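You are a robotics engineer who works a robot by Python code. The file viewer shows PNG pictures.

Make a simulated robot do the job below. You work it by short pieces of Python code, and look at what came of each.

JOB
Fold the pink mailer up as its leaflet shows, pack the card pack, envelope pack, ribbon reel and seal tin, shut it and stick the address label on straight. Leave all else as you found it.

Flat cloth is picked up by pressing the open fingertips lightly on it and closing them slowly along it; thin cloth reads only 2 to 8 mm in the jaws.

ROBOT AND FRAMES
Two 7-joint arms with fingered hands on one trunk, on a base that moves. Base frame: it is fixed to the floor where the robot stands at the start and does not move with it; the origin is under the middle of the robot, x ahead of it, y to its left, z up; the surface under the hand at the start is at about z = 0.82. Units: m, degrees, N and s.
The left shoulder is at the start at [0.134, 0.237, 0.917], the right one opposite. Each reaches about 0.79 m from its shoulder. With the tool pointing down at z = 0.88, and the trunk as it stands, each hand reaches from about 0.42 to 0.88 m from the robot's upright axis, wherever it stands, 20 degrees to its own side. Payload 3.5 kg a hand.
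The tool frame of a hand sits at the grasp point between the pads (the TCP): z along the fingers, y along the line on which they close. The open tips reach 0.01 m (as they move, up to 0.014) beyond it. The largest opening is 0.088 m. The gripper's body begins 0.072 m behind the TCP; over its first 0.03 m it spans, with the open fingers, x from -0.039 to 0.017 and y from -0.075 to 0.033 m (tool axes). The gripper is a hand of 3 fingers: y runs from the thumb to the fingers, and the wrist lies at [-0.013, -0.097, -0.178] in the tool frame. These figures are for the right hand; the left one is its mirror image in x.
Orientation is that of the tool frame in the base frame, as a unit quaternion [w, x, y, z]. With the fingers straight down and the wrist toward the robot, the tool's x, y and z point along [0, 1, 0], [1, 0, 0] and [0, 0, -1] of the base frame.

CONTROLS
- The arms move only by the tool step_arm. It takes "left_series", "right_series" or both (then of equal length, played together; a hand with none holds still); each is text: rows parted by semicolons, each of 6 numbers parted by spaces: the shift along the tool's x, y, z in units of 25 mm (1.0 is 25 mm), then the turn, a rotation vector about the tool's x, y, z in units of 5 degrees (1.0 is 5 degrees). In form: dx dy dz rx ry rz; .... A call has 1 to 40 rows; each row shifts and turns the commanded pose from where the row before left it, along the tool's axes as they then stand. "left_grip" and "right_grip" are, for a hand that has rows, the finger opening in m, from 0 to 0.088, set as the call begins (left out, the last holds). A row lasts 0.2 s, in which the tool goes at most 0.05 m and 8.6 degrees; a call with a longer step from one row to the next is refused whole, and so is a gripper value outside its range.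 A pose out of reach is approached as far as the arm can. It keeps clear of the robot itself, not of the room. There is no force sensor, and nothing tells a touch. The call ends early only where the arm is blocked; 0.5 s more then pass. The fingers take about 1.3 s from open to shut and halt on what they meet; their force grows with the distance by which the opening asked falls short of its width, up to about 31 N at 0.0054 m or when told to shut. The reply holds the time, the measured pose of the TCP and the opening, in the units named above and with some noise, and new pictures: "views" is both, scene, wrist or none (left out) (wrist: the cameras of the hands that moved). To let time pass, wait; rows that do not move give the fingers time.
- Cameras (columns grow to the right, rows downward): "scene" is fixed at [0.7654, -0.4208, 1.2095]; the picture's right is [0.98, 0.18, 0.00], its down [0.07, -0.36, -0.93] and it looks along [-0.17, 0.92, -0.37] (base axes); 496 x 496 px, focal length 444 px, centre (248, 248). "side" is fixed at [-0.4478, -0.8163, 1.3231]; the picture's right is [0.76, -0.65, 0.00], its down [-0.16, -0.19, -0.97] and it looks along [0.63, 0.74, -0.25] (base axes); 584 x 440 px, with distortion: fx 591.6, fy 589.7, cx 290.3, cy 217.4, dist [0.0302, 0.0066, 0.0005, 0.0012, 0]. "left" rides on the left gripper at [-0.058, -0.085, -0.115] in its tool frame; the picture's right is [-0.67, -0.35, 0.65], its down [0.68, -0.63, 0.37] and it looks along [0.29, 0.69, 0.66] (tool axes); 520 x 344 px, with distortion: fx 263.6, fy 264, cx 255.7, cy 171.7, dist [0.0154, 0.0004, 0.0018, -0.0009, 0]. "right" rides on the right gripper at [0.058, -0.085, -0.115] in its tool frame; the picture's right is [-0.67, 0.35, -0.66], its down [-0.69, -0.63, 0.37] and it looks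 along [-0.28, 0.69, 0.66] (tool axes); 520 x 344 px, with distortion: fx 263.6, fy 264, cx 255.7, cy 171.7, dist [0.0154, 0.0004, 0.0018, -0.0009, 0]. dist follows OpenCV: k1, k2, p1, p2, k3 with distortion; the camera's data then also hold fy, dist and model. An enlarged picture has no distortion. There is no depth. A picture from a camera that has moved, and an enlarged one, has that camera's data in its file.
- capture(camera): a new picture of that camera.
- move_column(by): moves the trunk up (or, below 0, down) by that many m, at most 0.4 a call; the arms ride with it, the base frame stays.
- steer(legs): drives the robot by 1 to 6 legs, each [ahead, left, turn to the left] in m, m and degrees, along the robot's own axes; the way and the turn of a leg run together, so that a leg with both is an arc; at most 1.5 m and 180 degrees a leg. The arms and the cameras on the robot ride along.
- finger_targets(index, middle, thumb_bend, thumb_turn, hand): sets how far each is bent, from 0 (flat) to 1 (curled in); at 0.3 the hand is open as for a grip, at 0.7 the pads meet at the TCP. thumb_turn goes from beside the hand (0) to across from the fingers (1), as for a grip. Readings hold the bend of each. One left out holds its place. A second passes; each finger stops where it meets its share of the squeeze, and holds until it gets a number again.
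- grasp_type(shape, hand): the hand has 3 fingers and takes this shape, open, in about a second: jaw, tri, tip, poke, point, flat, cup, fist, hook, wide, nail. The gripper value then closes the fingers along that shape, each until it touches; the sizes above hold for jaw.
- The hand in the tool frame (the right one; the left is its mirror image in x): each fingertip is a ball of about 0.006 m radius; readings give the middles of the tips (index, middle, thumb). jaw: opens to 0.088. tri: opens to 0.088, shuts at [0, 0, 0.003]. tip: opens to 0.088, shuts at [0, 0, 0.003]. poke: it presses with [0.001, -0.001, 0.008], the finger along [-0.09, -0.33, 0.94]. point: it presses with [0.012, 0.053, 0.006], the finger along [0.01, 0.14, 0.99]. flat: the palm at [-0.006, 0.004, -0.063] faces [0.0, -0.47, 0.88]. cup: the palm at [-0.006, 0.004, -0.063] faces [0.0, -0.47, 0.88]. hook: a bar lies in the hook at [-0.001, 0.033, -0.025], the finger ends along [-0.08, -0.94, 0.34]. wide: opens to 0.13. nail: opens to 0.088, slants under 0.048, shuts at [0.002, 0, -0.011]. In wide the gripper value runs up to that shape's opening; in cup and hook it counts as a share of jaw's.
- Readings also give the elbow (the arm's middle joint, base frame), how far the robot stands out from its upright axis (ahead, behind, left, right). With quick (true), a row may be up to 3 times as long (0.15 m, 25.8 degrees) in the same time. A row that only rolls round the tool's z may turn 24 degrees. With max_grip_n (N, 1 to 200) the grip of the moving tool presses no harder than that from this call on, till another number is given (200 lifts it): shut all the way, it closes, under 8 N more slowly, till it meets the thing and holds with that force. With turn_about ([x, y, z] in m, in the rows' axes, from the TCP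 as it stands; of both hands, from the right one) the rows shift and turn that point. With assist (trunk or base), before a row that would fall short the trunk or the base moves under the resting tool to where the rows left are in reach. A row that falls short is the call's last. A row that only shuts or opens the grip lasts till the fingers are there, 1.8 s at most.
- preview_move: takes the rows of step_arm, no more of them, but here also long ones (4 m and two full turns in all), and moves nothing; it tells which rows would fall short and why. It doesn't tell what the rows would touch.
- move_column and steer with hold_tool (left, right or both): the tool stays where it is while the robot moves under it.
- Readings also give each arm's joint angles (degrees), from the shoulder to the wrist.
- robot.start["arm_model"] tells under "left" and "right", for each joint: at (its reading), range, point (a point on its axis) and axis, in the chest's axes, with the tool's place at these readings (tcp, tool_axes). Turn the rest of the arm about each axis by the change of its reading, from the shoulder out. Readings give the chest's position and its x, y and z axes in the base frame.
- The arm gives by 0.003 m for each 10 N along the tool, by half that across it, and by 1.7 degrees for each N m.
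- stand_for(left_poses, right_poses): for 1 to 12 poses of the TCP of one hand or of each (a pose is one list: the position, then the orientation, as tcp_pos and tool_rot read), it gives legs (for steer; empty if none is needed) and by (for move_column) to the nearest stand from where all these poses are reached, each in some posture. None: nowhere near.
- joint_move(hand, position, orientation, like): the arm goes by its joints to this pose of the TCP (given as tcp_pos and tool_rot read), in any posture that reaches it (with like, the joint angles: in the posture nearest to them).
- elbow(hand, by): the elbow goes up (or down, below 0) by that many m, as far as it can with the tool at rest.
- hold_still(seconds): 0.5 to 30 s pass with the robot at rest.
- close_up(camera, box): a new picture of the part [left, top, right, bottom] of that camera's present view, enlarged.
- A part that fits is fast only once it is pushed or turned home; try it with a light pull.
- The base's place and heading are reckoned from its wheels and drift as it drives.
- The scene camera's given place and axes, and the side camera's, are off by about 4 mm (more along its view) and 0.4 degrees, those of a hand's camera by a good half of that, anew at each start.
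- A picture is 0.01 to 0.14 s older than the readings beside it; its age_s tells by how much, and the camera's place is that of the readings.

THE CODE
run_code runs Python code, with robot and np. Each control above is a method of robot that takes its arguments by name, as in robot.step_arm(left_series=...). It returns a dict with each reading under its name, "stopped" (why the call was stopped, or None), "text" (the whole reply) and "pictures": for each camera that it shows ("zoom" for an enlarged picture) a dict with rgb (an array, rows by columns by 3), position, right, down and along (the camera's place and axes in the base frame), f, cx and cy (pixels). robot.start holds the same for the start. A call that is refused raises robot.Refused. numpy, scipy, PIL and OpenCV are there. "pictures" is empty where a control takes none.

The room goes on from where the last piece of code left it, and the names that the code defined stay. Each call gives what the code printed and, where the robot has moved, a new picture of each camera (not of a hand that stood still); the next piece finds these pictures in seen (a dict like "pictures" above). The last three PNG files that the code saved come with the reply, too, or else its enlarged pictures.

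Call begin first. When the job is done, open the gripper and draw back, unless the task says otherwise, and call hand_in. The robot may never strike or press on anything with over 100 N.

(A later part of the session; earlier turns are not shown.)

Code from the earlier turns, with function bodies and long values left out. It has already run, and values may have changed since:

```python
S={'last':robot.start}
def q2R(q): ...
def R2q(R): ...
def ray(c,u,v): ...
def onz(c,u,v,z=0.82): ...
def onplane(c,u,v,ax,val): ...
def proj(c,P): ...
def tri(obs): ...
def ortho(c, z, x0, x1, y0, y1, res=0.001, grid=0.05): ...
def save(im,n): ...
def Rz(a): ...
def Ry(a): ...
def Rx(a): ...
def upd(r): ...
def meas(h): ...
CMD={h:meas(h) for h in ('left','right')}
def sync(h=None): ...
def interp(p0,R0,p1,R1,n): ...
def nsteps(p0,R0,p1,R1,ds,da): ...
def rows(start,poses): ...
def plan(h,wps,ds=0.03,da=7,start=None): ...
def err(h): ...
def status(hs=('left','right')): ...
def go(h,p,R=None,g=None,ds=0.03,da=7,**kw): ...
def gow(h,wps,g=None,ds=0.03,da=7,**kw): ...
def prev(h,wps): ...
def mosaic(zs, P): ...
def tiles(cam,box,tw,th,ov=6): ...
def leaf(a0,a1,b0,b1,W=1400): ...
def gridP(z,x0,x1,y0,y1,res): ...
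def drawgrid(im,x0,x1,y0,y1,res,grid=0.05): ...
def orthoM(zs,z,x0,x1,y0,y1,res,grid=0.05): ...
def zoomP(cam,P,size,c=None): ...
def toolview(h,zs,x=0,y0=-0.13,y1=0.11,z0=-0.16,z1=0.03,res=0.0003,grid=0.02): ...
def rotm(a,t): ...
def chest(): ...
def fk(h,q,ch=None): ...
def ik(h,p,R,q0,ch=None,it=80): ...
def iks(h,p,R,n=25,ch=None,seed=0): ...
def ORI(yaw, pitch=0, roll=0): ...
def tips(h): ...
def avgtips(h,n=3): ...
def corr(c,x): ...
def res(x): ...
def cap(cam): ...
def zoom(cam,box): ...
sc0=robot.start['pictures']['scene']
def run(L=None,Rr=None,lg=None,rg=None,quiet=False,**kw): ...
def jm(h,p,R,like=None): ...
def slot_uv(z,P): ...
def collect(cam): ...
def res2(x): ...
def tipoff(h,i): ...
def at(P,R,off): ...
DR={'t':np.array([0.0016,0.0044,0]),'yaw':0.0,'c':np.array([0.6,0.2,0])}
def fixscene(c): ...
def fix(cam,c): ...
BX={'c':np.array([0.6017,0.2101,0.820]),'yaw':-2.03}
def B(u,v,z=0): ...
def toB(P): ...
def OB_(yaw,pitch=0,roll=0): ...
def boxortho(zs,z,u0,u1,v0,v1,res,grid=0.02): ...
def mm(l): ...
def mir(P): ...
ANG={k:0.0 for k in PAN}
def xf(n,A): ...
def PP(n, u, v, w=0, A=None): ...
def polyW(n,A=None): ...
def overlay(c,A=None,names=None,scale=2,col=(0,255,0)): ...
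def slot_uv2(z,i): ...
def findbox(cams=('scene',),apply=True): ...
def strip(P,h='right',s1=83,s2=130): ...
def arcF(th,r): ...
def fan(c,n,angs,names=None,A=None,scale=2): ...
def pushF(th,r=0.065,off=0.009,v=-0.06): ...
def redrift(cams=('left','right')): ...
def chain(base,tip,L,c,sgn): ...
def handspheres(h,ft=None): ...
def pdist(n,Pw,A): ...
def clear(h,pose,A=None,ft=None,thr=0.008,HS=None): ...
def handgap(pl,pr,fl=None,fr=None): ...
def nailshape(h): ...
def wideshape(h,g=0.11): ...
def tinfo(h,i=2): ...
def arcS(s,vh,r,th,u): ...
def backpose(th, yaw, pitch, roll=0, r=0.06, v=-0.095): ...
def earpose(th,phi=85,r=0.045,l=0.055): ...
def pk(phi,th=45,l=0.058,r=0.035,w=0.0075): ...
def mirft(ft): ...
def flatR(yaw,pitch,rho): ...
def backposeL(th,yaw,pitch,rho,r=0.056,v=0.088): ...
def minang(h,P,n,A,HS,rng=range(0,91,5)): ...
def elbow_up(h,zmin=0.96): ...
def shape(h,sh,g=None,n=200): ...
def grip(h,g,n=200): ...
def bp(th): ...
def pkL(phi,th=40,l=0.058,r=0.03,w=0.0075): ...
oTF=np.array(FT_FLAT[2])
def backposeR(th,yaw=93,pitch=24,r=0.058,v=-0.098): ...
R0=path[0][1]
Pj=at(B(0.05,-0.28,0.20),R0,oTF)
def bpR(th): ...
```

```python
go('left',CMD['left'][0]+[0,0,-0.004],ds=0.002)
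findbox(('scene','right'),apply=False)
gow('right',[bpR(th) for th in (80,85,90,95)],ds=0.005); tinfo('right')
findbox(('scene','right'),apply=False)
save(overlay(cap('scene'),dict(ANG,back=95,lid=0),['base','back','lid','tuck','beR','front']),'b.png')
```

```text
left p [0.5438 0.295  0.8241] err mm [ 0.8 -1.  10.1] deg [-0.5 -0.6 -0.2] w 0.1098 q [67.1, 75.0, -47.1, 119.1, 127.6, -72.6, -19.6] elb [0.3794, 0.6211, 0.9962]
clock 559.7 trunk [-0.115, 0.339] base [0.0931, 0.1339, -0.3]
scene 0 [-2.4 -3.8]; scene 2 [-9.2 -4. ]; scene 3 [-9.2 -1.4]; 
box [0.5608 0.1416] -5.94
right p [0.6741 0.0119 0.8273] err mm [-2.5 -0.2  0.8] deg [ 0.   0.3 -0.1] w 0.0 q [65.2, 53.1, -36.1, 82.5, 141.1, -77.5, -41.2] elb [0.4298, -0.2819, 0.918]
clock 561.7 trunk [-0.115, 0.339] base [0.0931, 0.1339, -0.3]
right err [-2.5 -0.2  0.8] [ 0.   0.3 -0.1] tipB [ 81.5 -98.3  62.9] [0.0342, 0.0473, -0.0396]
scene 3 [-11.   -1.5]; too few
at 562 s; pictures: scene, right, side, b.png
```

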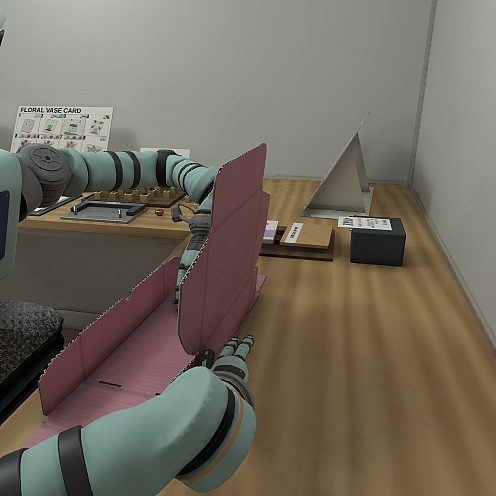

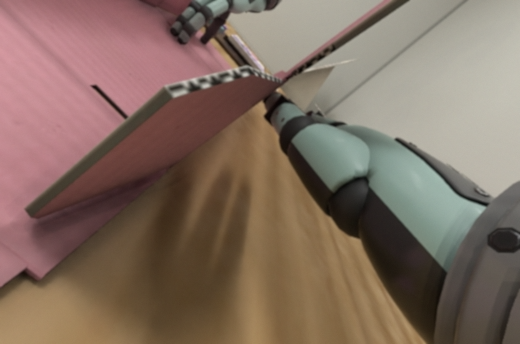

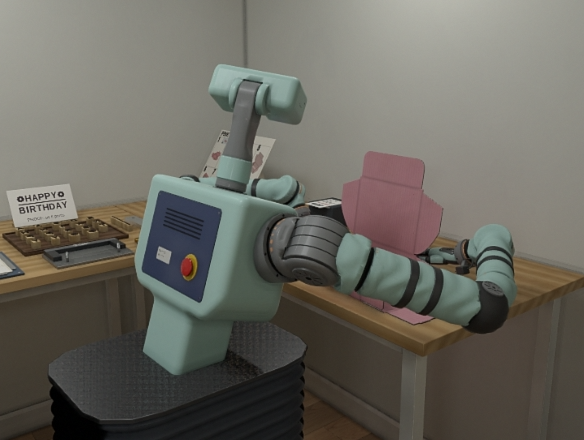

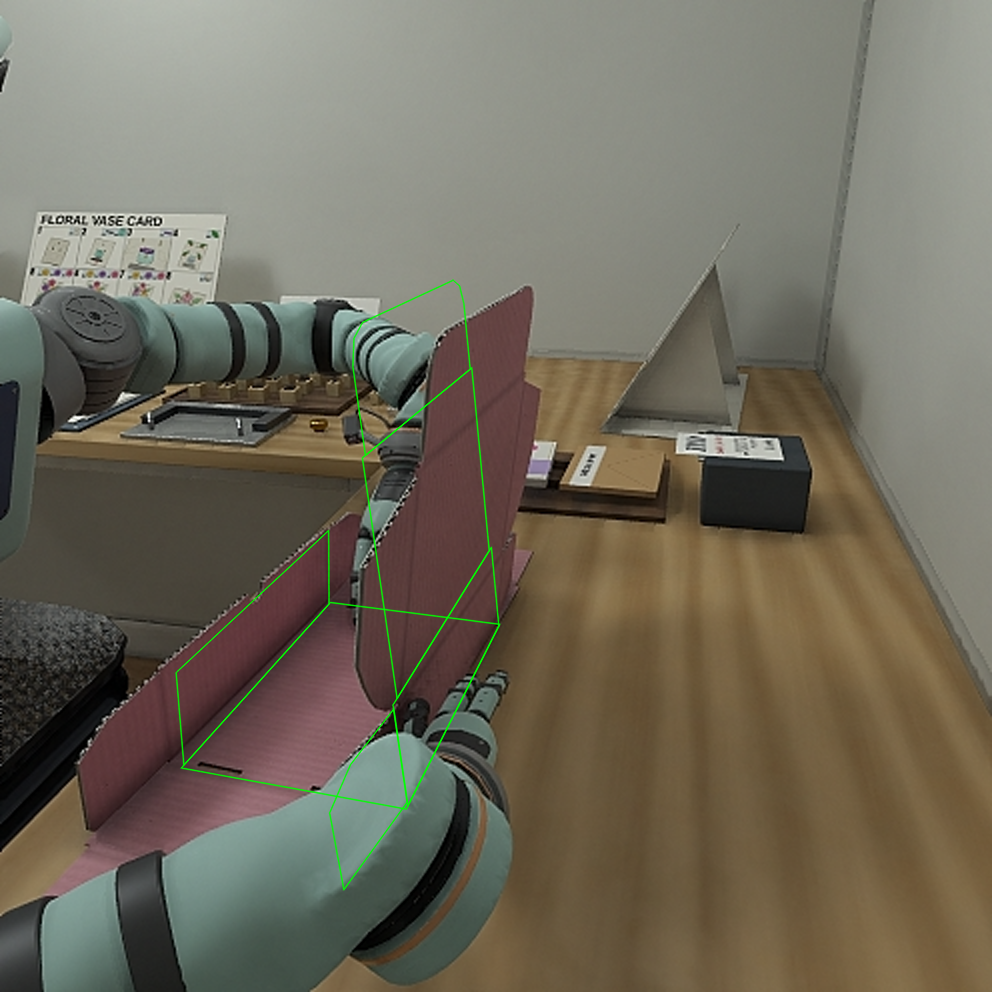

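```python
BX['c']=np.array([0.5598,0.1412,0.82]); BX['yaw']=-6.2
a=fan(cap('right'),'beR',[0,10,20],A=dict(ANG,back=85))
def bpR(th): return backposeR(th,yaw=97,r=0.058,v=-0.094)
gow('right',[bpR(th) for th in (87,92,97,102,107,112,116)],ds=0.005); tinfo('right')
b=fan(cap('right'),'back',[105,115,125],['back','beR'],A=dict(ANG,beR=10))
save(a,'a.png'); save(b,'b.png')
save(overlay(cap('scene'),dict(ANG,back=115,lid=0),['base','back','lid','tuck','beR','front']),'c.png')
```

```text
right p [0.6451 0.0143 0.8263] err mm [-1.2 -0.1  2.1] deg [ 0.5  0.3 -0.1] w 0.0 q [61.6, 55.5, -35.0, 89.6, 141.2, -76.3, -40.6] elb [0.413, -0.2951, 0.9133]
clock 564.5 trunk [-0.115, 0.339] base [0.0931, 0.1339, -0.3]
right err [-1.2 -0.1  2.1] [ 0.5  0.3 -0.1] tipB [ 72.5 -90.7  65.2] [0.023, 0.0509, -0.0414]
at 564 s; pictures: scene, right, side, a.png, b.png, c.png
```

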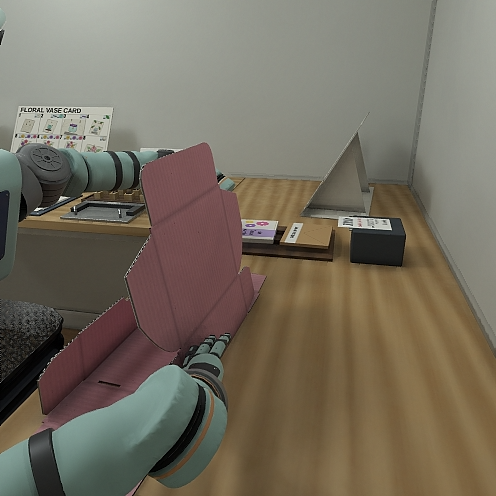

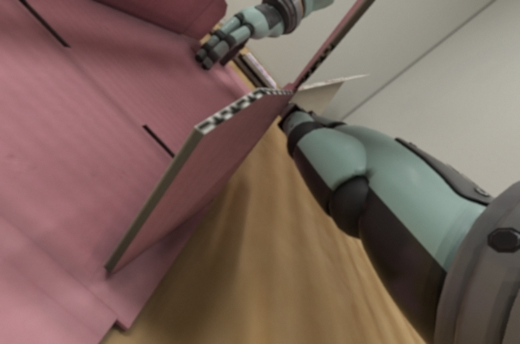

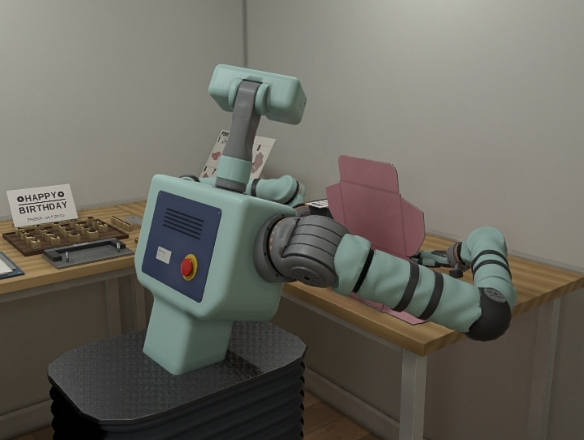

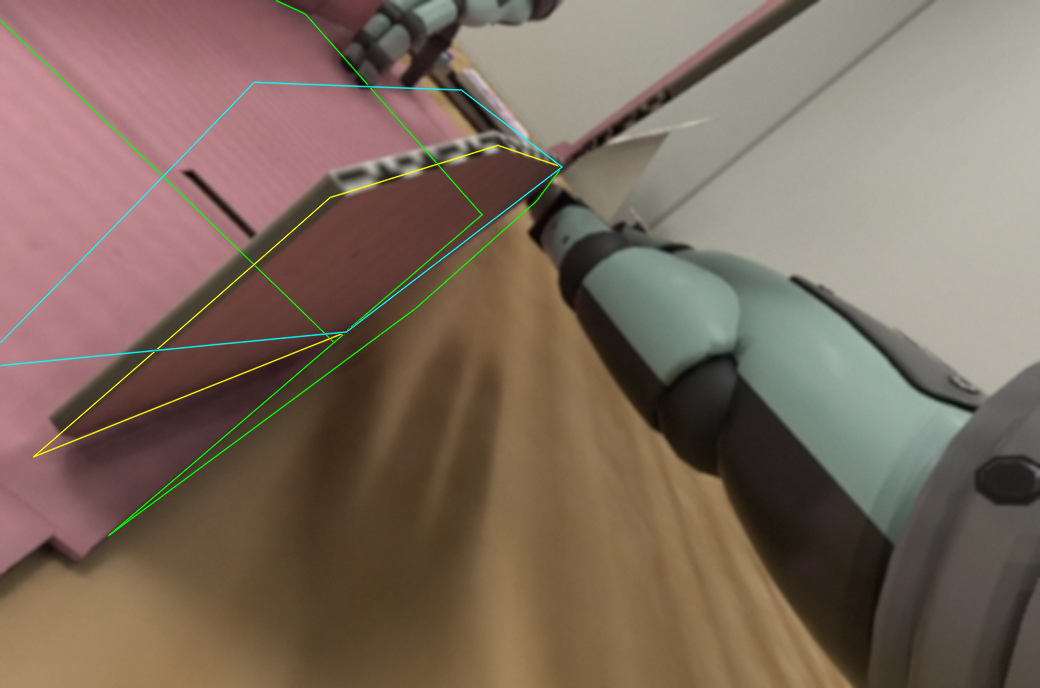

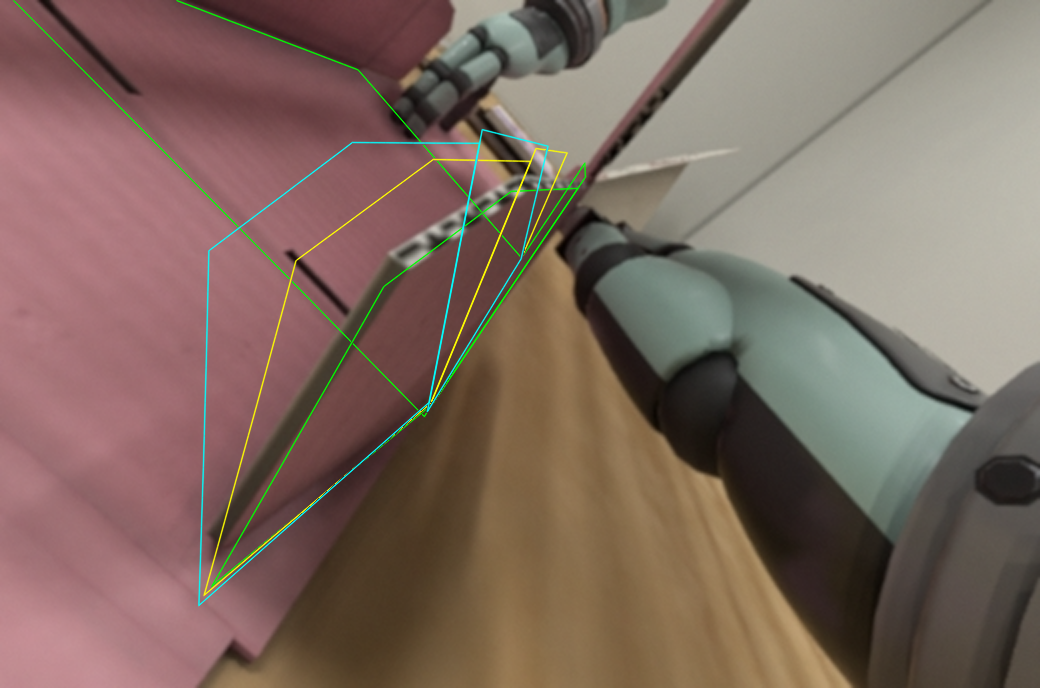

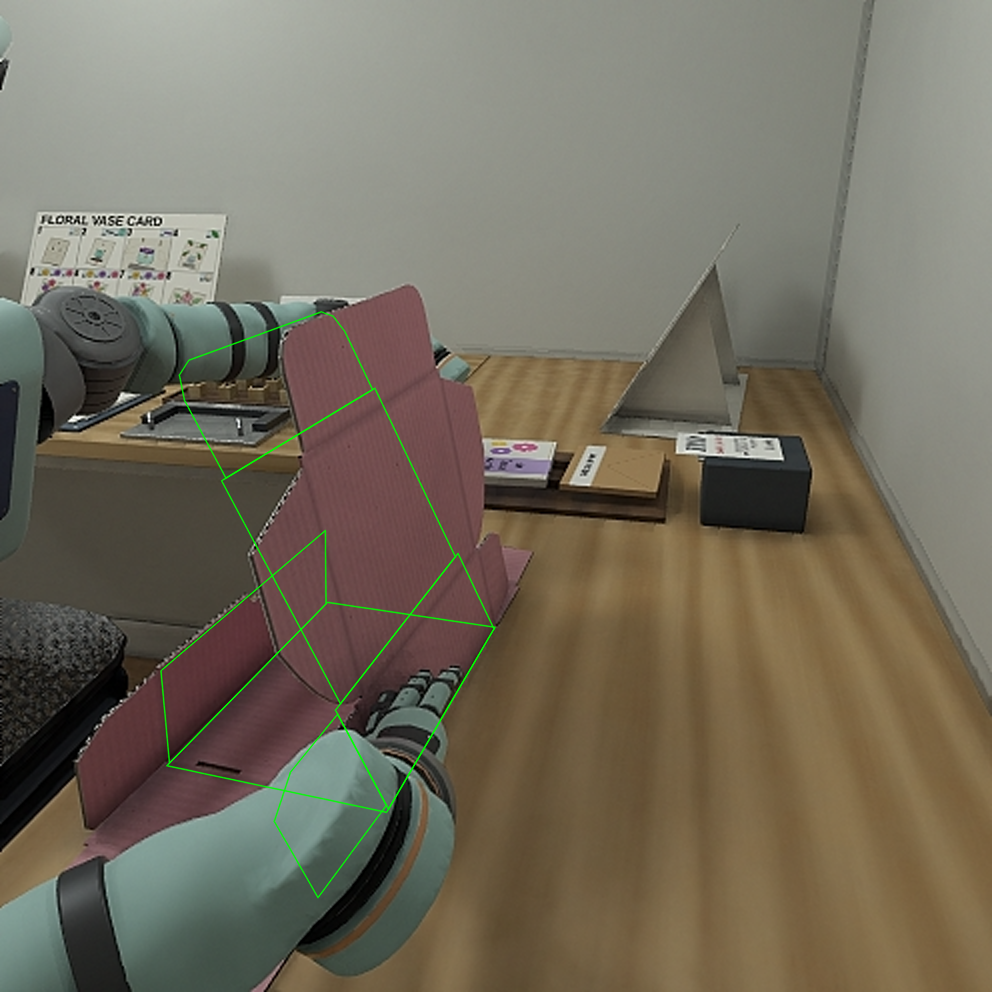

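```python
HSR=handspheres('right'); oTF=tipoff('right',2)
ims=[]
for th in (112,120,128):
    gow('right',[bpR(th-4),bpR(th)],ds=0.004,quiet=True); tinfo('right'); print(S['last']['right_fingertips'],np.round(err('left')[0]*1000,1))
    ims.append(fan(cap('right'),'back',[110,120,130],['back','beR'],A=dict(ANG,beR=6),scale=1))
save(np.hstack(ims),'a.png')
save(fan(cap('scene'),'back',[110,120,130],['back','lid'],A=dict(ANG,lid=0)),'c.png')
```

```text
right err [-0.3 -1.1  3.4] [ 0.3  0.6 -0.2] tipB [ 66.5 -95.5  62.1] [0.0241, 0.05, -0.0396]
[[0.01, 0.0813, -0.0199], [-0.0097, 0.0895, -0.0152], [0.0241, 0.05, -0.0396]] [ 0.5 -1.5 10.1]
right err [-0.3 -0.6  3.6] [ 0.8  0.5 -0.2] tipB [ 60.4 -94.2  60.2] [0.0221, 0.051, -0.0391]
[[0.01, 0.0813, -0.0199], [-0.0097, 0.0895, -0.0152], [0.0221, 0.051, -0.0391]] [ 0.7 -0.9 10.2]
right err [-1.4  0.9  4. ] [ 0.6  0.7 -0.1] tipB [ 47.2 -95.7  56.4] [0.027, 0.0484, -0.0395]
[[0.01, 0.0813, -0.0199], [-0.0097, 0.0895, -0.0152], [0.027, 0.0484, -0.0395]] [ 0.5 -0.2 11.3]
at 569 s; pictures: scene, right, side, a.png, c.png
```

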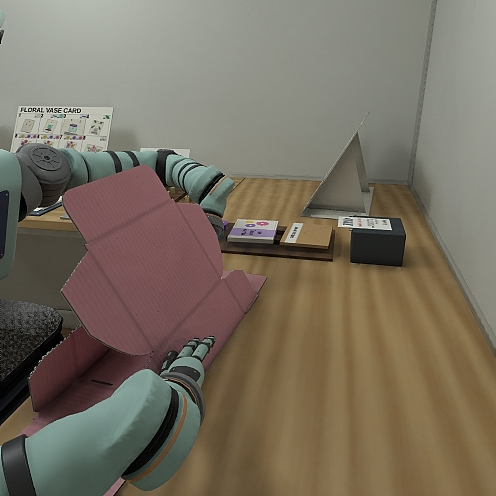

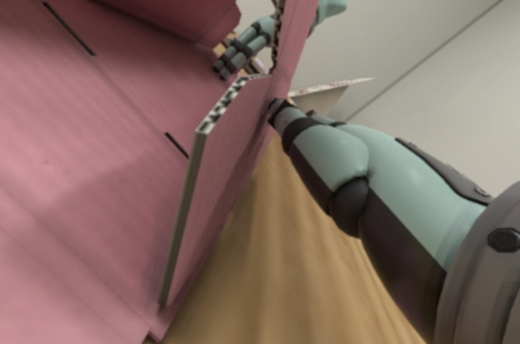

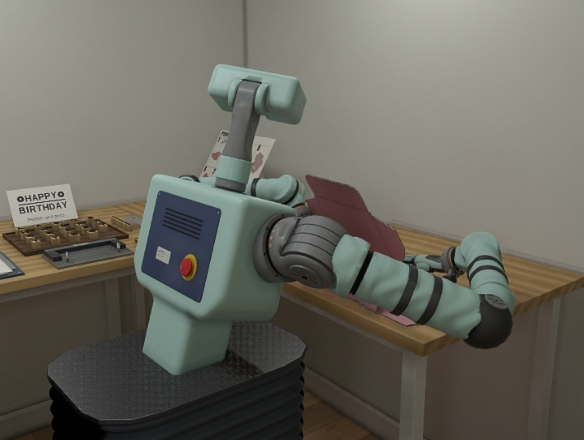

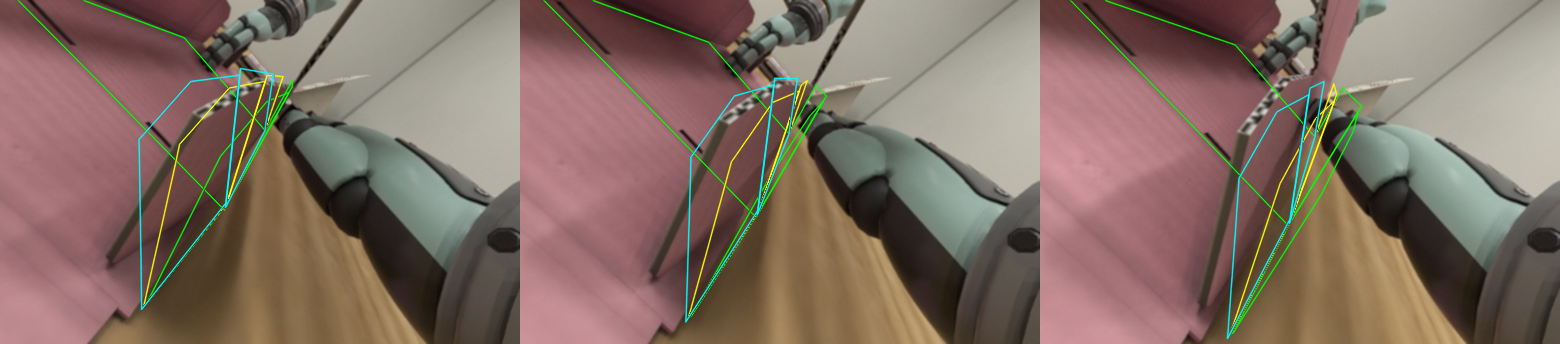

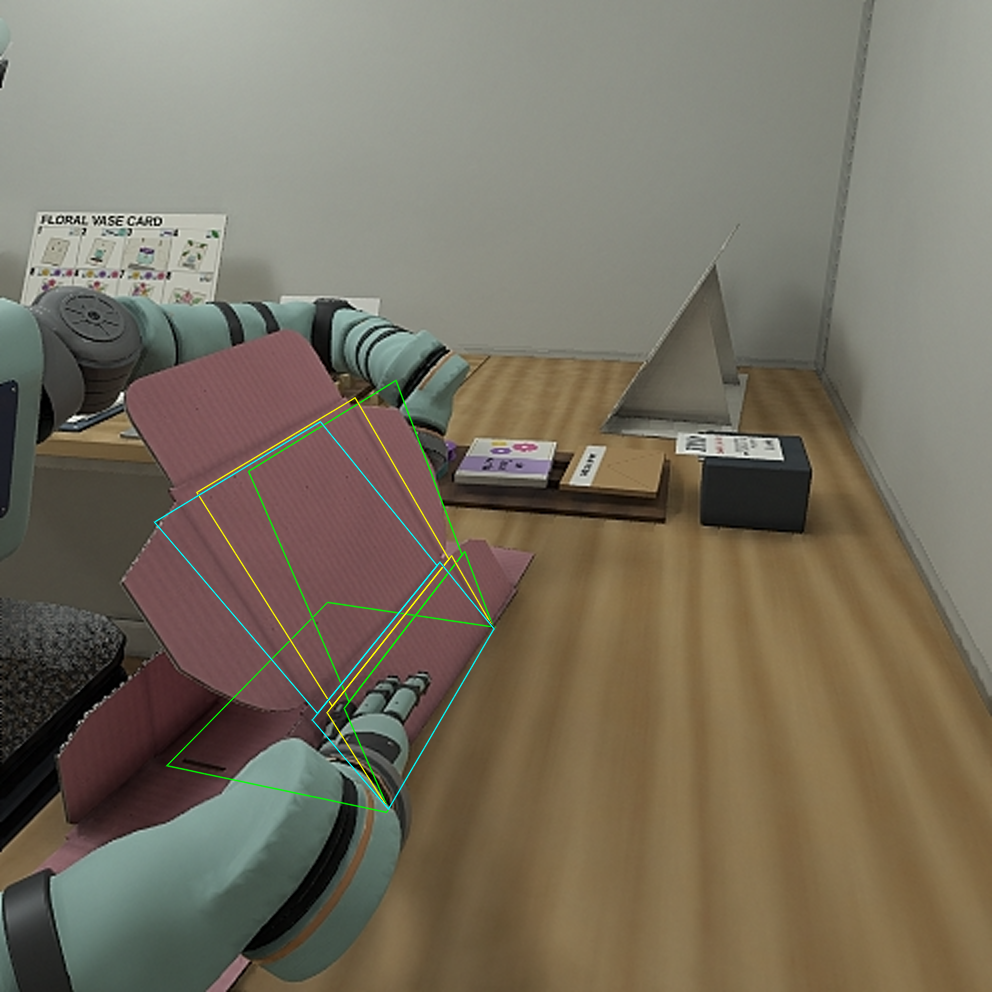

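```python
gow('right',[bpR(132),bpR(136)],ds=0.004,quiet=True); tinfo('right')
upd(robot.hold_still(seconds=1)); a=cap('scene')['rgb']
gow('right',[bpR(th) for th in range(130,74,-5)],ds=0.006,quiet=True); tinfo('right')
p,R=CMD['right']
gow('right',[(p+Rz(BX['yaw'])@np.array([0.0,-0.14,0.03]),R)],ds=0.015,quiet=True)
go('right',B(0.0,-0.30,0.17),OB_(65,0))
findbox(('scene','right'))
save(a,'a.png'); save(fan(cap('scene'),'back',[80,90,100],['back','lid'],A=dict(ANG,lid=0)),'c.png')
```

```text
right err [-1.3 -0.5  3. ] [ 0.5  0.3 -0. ] tipB [ 41.6 -96.2  52.2] [0.0256, 0.0496, -0.0405]
right err [ 0.3  0.4 -0.3] [ 0.1 -0.1  0.1] tipB [ 93.3 -97.6  52.6] [0.0344, 0.0471, -0.0391]
right p [ 0.5275 -0.1561  0.988 ] err mm [ 0.1  0.9 -2. ] deg [-0.2 -0.3 -0.2] w 0.0 q [22.1, 103.1, 18.3, 116.9, 148.1, -81.5, 1.1] elb [0.2515, -0.3903, 1.0945]
clock 579.1 trunk [-0.115, 0.339] base [0.0931, 0.1339, -0.3]
scene 3 [-12.7   0.1]; right 0 [-2.  -3.1]; right 2 [-12.8  -2.8]; right 3 [-13.2   1. ]; 
box [0.5522 0.1408] -8.86
at 579 s; pictures: scene, right, side, a.png, c.png
```

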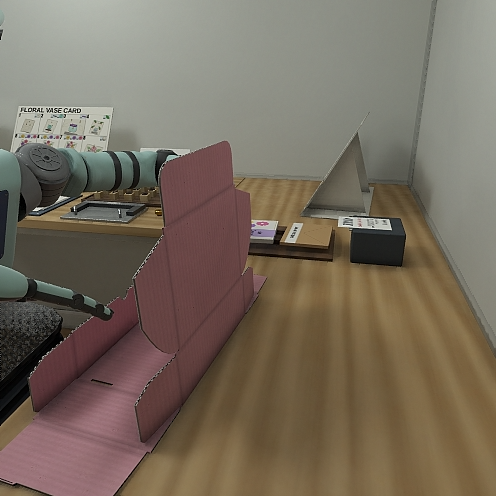

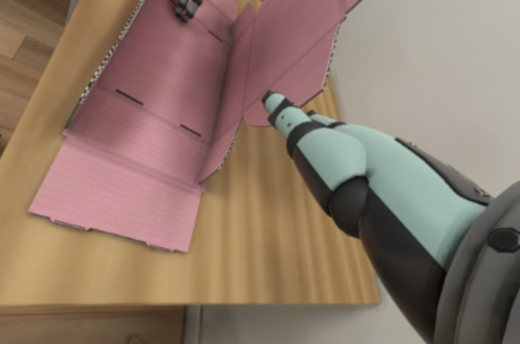

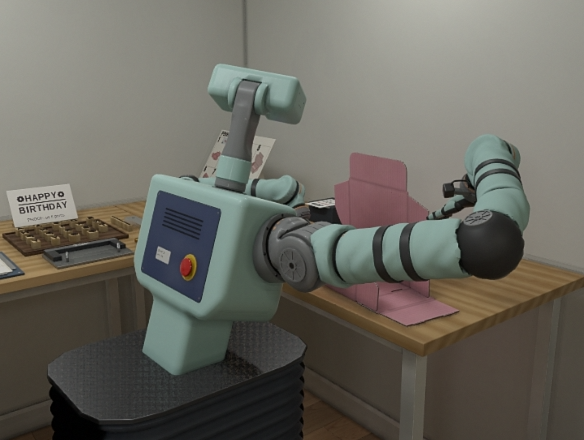

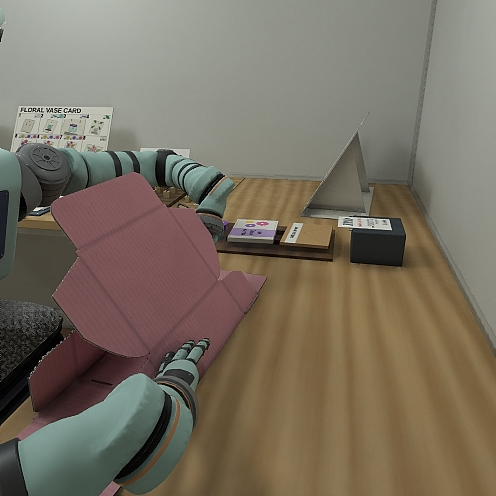

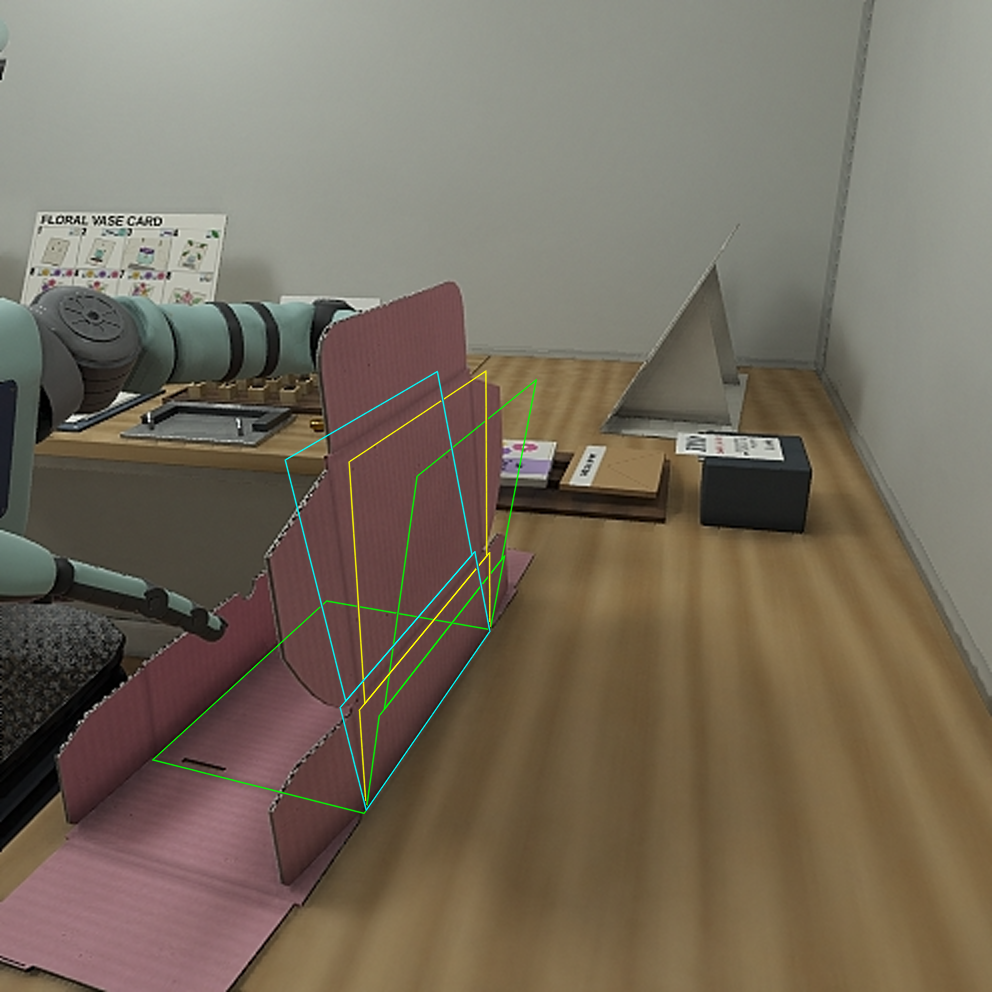

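```python
ANG.update(back=92,lid=2,beR=3,beL=3)
go('left',CMD['left'][0]+[0,0,0.035],ds=0.008,quiet=True)
go('left',B(-0.035,0.22,0.14),quiet=True)
go('left',B(-0.03,0.26,0.19),OB_(-70),quiet=True)
findbox(('scene','left','right'))
def drive_to(x,y,hd):
    bx,by,bh=S['last']['robot x, y, heading']
    d=Rz(-bh)[:2,:2]@np.array([x-bx,y-by])
    r=upd(robot.steer(legs=[[float(d[0]),float(d[1]),0],[0,0,float(hd-bh)]] if abs(hd-bh)>0.5 else [[float(d[0]),float(d[1]),0]]))
    print(r['stopped'],r['text'].split('clock:')[0],r['robot x, y, heading']); sync()
run(plan('left',[(B(-0.04,0.30,0.2),OB_(-70))]),plan('right',[(B(-0.04,-0.36,0.2),OB_(65))]),quiet=True)
t=B(-0.525,0,0); drive_to(t[0],t[1],BX['yaw'])
shape('right','point')
run(plan('left',[(B(-0.01,0.20,0.17),OB_(-75))]),plan('right',[(B(-0.01,-0.22,0.17),OB_(75))]))
upd(robot.hold_still(seconds=0.5)); redrift()
save(overlay(cap('left')),'a.png'); save(overlay(cap('right')),'b.png')
```

```text
scene 3 [ 0.1 -0.7]; left 0 [1.  0.6]; left 1 [0.6 0.8]; left 2 [ 1.5 -1.2]; left 3 [ 0.8 -0.9]; right 0 [ 0.6 -0.7]; right 2 [-0.1  0.2]; right 3 [-0.5 -0. ]; 
box [0.5527 0.1404] -8.95
None  [0.0286, 0.2267, -8.6]
left p [0.5753 0.34   0.9916] err mm [1.4 0.4 1.6] deg [ 0.1 -0.1  0.3] w 0.1109 q [84.4, 74.1, -33.6, 103.1, 142.8, -98.8, 7.9] elb [0.4177, 0.6422, 1.0401]
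right p [ 0.5089 -0.0731  0.9889] err mm [ 0.3  2.2 -1.1] deg [0.  0.2 0.3] w 0.0805 q [-41.7, 131.8, 70.9, 93.3, 164.6, -74.7, -27.4] elb [0.2051, -0.2631, 1.1567]
clock 591.2 trunk [-0.111, 0.344] base [0.0286, 0.2268, -8.5]
scene 3 [-0.3 -0.5]; too few
left 0 [-1.1  4.5]; left 1 [-1.3  4.3]; left 2 [0.1 3.8]; left 3 [-0.4  3.7]; right 0 [-2.1  1.3]; right 1 [-2.8  0.4]; right 2 [-1.8  2.1]; right 3 [-2.1  1.8]; 
box [0.5517 0.1434] -8.75
at 592 s; pictures: scene, right, left, side, a.png, b.png
```

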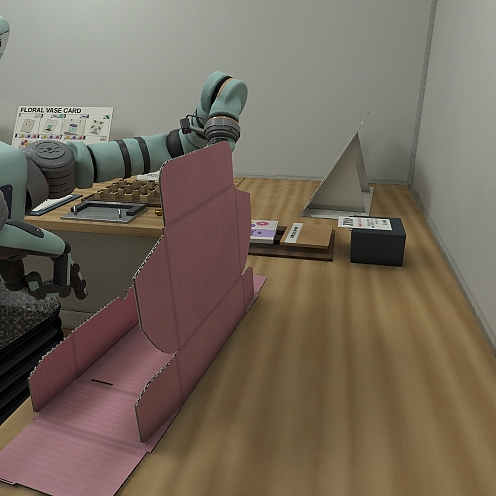

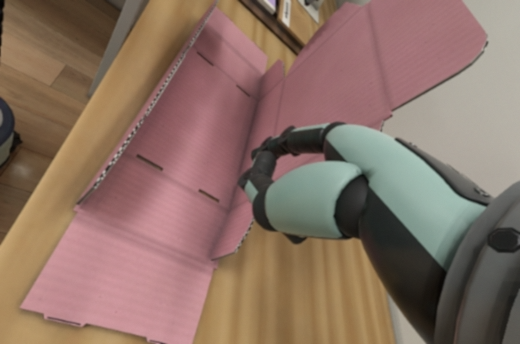

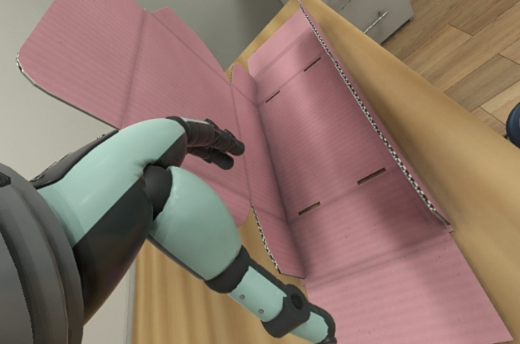

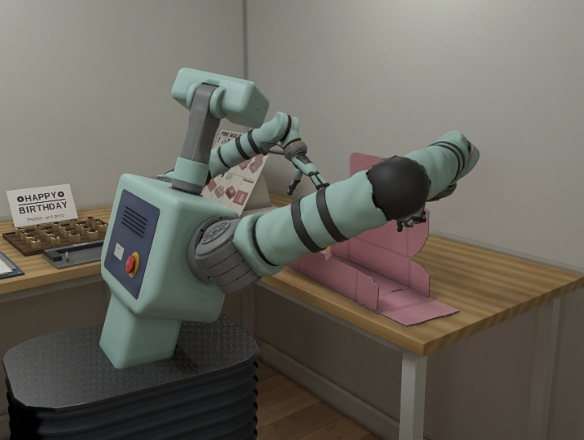

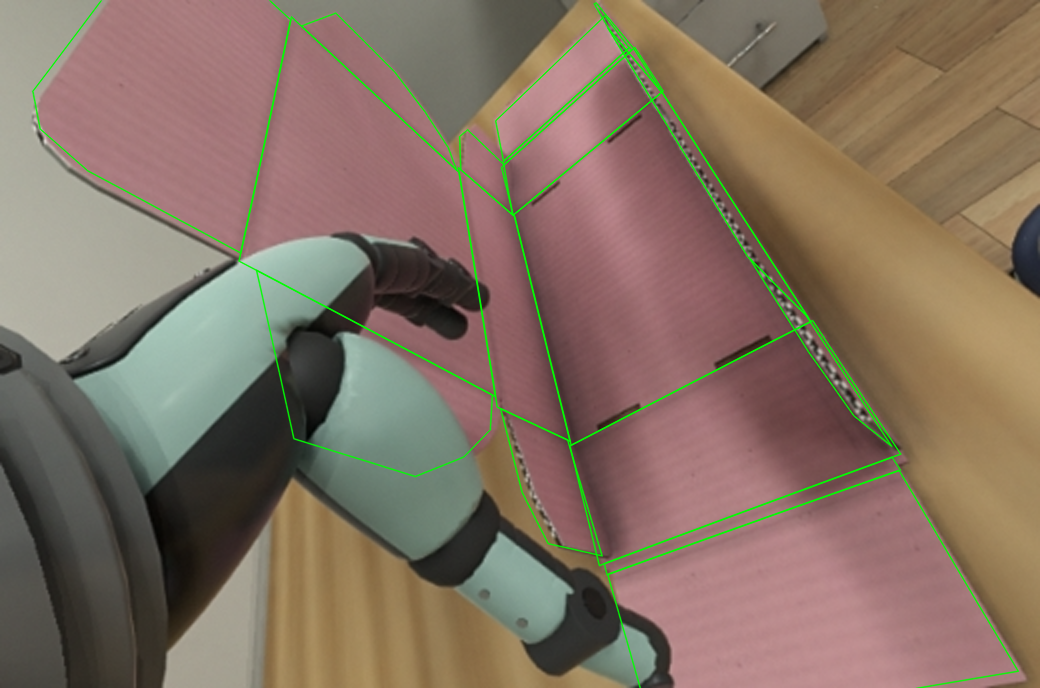

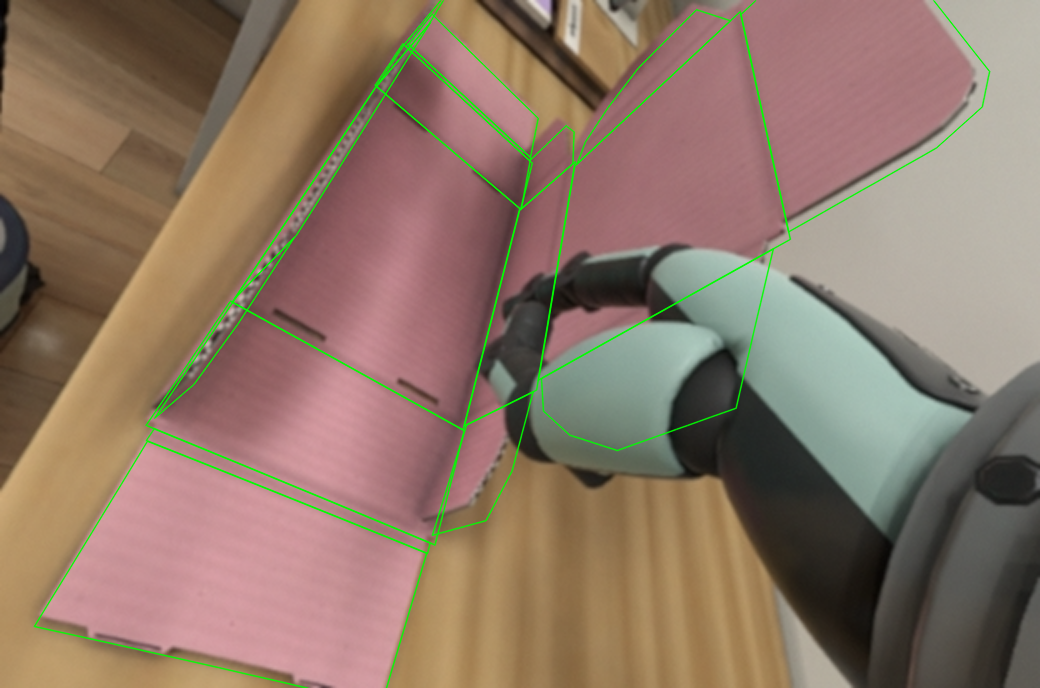

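```python
def setdrift(newc,newyaw):
    ca=BX['c']*[1,1,0]; cb=np.r_[newc[:2],0]; dy=newyaw-BX['yaw']; R=Rz(dy)
    DR['t']=cb+R@(DR['c']+DR['t']-ca)-DR['c']; DR['yaw']+=dy
    BX['c']=np.r_[newc[:2],0.82]; BX['yaw']=newyaw; globals()['sc']=fixscene(sc0); print(DR)
setdrift(np.array([0.5517,0.1434]),-8.75)
go('right',B(-0.04,-0.30,0.2),OB_(70),quiet=True)
jm('right',B(-0.04,-0.30,0.2),OB_(65),[75,85,-35,105,140,-90,10])
print(S['last']['right_fingertips'])
FT_PT=np.array(S['last']['right_fingertips']); oI=FT_PT[0].copy(); HSP=handspheres('right',FT_PT)
def earP(n,phi,yaw,pitch=18,l=0.060,r=0.035,w=-0.0095,off=None):
    s=1 if n[2]=='L' else -1; su=-1 if n[0]=='f' else 1
    P=PP(n,su*(0.080+r),s*(0.117+l),w,dict(ANG,**{n:phi}))
    return at(P,OB_(-s*yaw,pitch),(oI if off is None else off)*[-s,1,1])
for n,yf in (('feR',lambda p:np.interp(p,[0,120],[62,88])),('beR',lambda p:np.interp(p,[0,60,120],[100,92,85]))):
    for phi in (-10,0,30,60,90,118):
        P=earP(n,phi,yf(phi)); print(n,phi,np.round(toB(P[0]+P[1]@oI),3),clear('right',P,dict(ANG,**{n:max(phi,3)}),FT_PT),[ (int(m),np.round(e,2)) for m,q,e in iks('right',P[0],P[1],5)[:1]])
```

```text
{'t': array([0.0013, 0.0054, 0.    ]), 'yaw': np.float64(0.27620121783003615), 'c': array([0.6, 0.2, 0. ])}
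right p [ 0.4665 -0.148   1.0206] err mm [-0.  -1.   0.6] deg [0.2 0.2 0. ] w 0.0805 q [66.2, 93.5, -18.2, 103.0, 153.2, -99.2, 2.0] elb [0.1753, -0.3152, 1.0739]
clock 596.7 trunk [-0.111, 0.344] base [0.0286, 0.2267, -8.5]
[[0.0117, 0.0522, -0.0006], [-0.0095, -0.006, -0.0492], [0.0151, 0.0259, -0.0222]]
feR -10 [-0.097 -0.174  0.039] [] [(10, array([ 0.08, -0.31,  0.9 ]))]
feR 0 [-0.087 -0.177  0.039] ['feR-index2 3o'] [(12, array([ 0.09, -0.3 ,  0.89]))]
feR 30 [-0.056 -0.174  0.036] ['feR-index2 0o'] [(23, array([ 0.14, -0.29,  0.87]))]
feR 60 [-0.03  -0.155  0.035] ['feR-index2 0o'] [(32, array([ 0.19, -0.27,  0.86]))]
feR 90 [-0.018 -0.126  0.034] ['feR-index2 0o'] [(38, array([ 0.23, -0.26,  0.87]))]
feR 118 [-0.02  -0.097  0.034] ['feR-index2 0o'] [(41, array([ 0.25, -0.25,  0.88]))]
beR -10 [ 0.099 -0.174  0.039] [] [(33, array([ 0.37, -0.18,  0.98]))]
beR 0 [ 0.088 -0.177  0.038] ['beR-index2 3o'] [(40, array([ 0.36, -0.2 ,  0.96]))]
beR 30 [ 0.057 -0.174  0.037] ['beR-index2 0o'] [(48, array([ 0.32, -0.23,  0.92]))]
beR 60 [ 0.032 -0.155  0.036] ['beR-index2 0o'] [(52, array([ 0.29, -0.23,  0.89]))]
beR 90 [ 0.019 -0.126  0.036] ['beR-index2 0o'] [(54, array([ 0.28, -0.24,  0.88]))]
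beR 118 [ 0.021 -0.097  0.036] ['beR-index2 0o'] [(50, array([ 0.28, -0.24,  0.88]))]
at 597 s; pictures: scene, right, side
```

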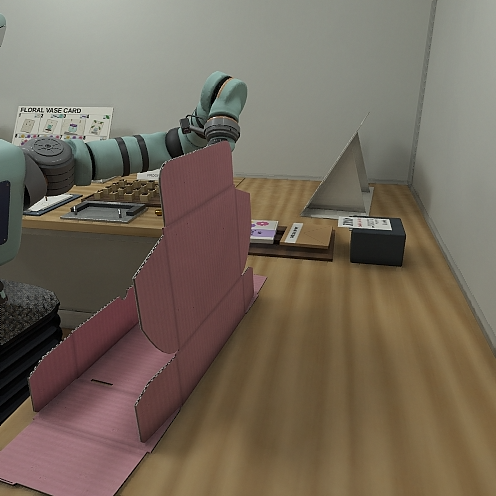

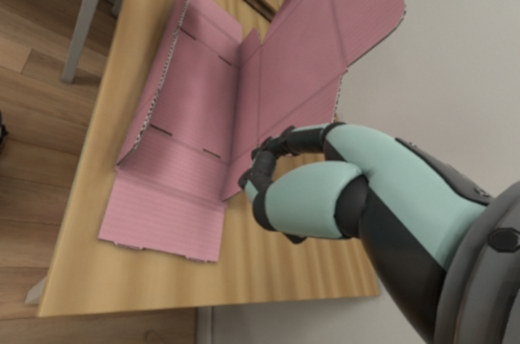

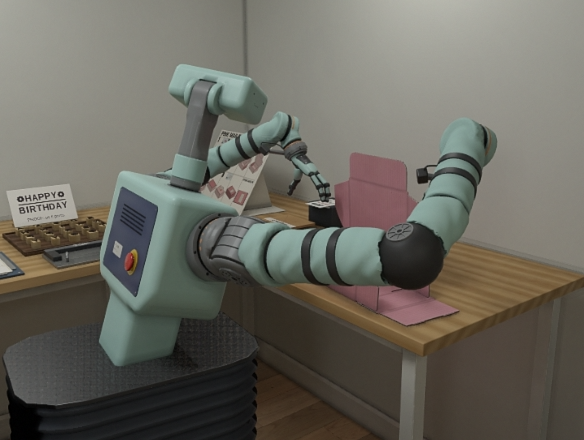

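```python
gow('left',[(B(0.0,0.07,0.15),OB_(-85)),(B(0.0,0.07,0.02),OB_(-85))])
go('left',B(0.0,0.07,-0.003),ds=0.006)
yf=lambda p:np.interp(p,[0,120],[76,88])
P=earP('feR',-16,76); print(clear('right',P,ANG,FT_PT,0.01))
gow('right',[(P[0]+[0,0,0.08],P[1]),P],ds=0.02)
gow('right',[earP('feR',p,yf(p)) for p in range(-8,61,8)],ds=0.008); tinfo('right',0)
a=cap('scene')['rgb']
gow('right',[earP('feR',p,yf(p)) for p in range(64,121,7)],ds=0.008); tinfo('right',0)
b=fan(cap('left'),'feR',[110,120,130])
upd(robot.hold_still(seconds=1))
gow('right',[earP('feR',p,88) for p in (105,90,72)],ds=0.012,quiet=True)
p,R=CMD['right']; go('right',p+Rz(BX['yaw'])@np.array([0,-0.07,0.06]),quiet=True)
save(b,'a.png'); save(fan(cap('right'),'feR',[80,90,100]),'b.png')
```

```text
left p [0.5627 0.2107 0.8399] err mm [ 0.4 -1.9 -0.1] deg [ 0.2 -0.  -0. ] w 0.1109 q [75.6, 49.7, -43.6, 101.7, 116.3, -86.3, 0.5] elb [0.4526, 0.5572, 0.9462]
clock 599.8 trunk [-0.116, 0.339] base [0.0285, 0.2267, -8.5]
left p [0.5637 0.2133 0.8229] err mm [1.4 0.7 5.9] deg [-0.9 -0.3  0.3] w 0.1114 q [72.2, 48.6, -42.1, 101.6, 113.7, -85.3, -1.6] elb [0.4477, 0.5604, 0.9301]
clock 601.1 trunk [-0.116, 0.339] base [0.0286, 0.2268, -8.5]
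[]
right p [ 0.4175 -0.062   0.8431] err mm [ 2.3 -0.9  0.1] deg [ 0.3  0.  -0. ] w 0.0805 q [17.1, 77.1, 2.2, 124.7, 134.0, -65.7, -28.1] elb [0.1083, -0.3181, 0.9447]
clock 604.4 trunk [-0.116, 0.339] base [0.0286, 0.2267, -8.5]
right p [ 0.4882 -0.0618  0.8414] err mm [-3.1 -3.   3.3] deg [ 1.  -0.5  1. ] w 0.0 q [41.0, 68.6, -14.7, 106.6, 138.6, -78.2, -31.3] elb [0.1931, -0.302, 0.9221]
clock 608.5 trunk [-0.116, 0.339] base [0.0286, 0.2267, -8.5]
right err [-3.1 -3.   3.3] [ 1.  -0.5  1. ] tipB [ -36.5 -160.2   40.1] [0.0116, 0.0545, -0.001]
right p [ 0.5185 -0.0029  0.8463] err mm [-0.2 -4.6  9. ] deg [ 1.6 -0.4  0.1] w 0.0806 q [53.2, 60.2, -23.7, 102.5, 135.2, -80.6, -27.7] elb [0.253, -0.27, 0.9096]
clock 611.0 trunk [-0.116, 0.339] base [0.0286, 0.2267, -8.5]
right err [-0.2 -4.6  9. ] [ 1.6 -0.4  0.1] tipB [ -14.2 -111.6   36.6] [0.0049, 0.0392, 0.0031]
at 616 s; pictures: scene, right, left, side, a.png, b.png
```

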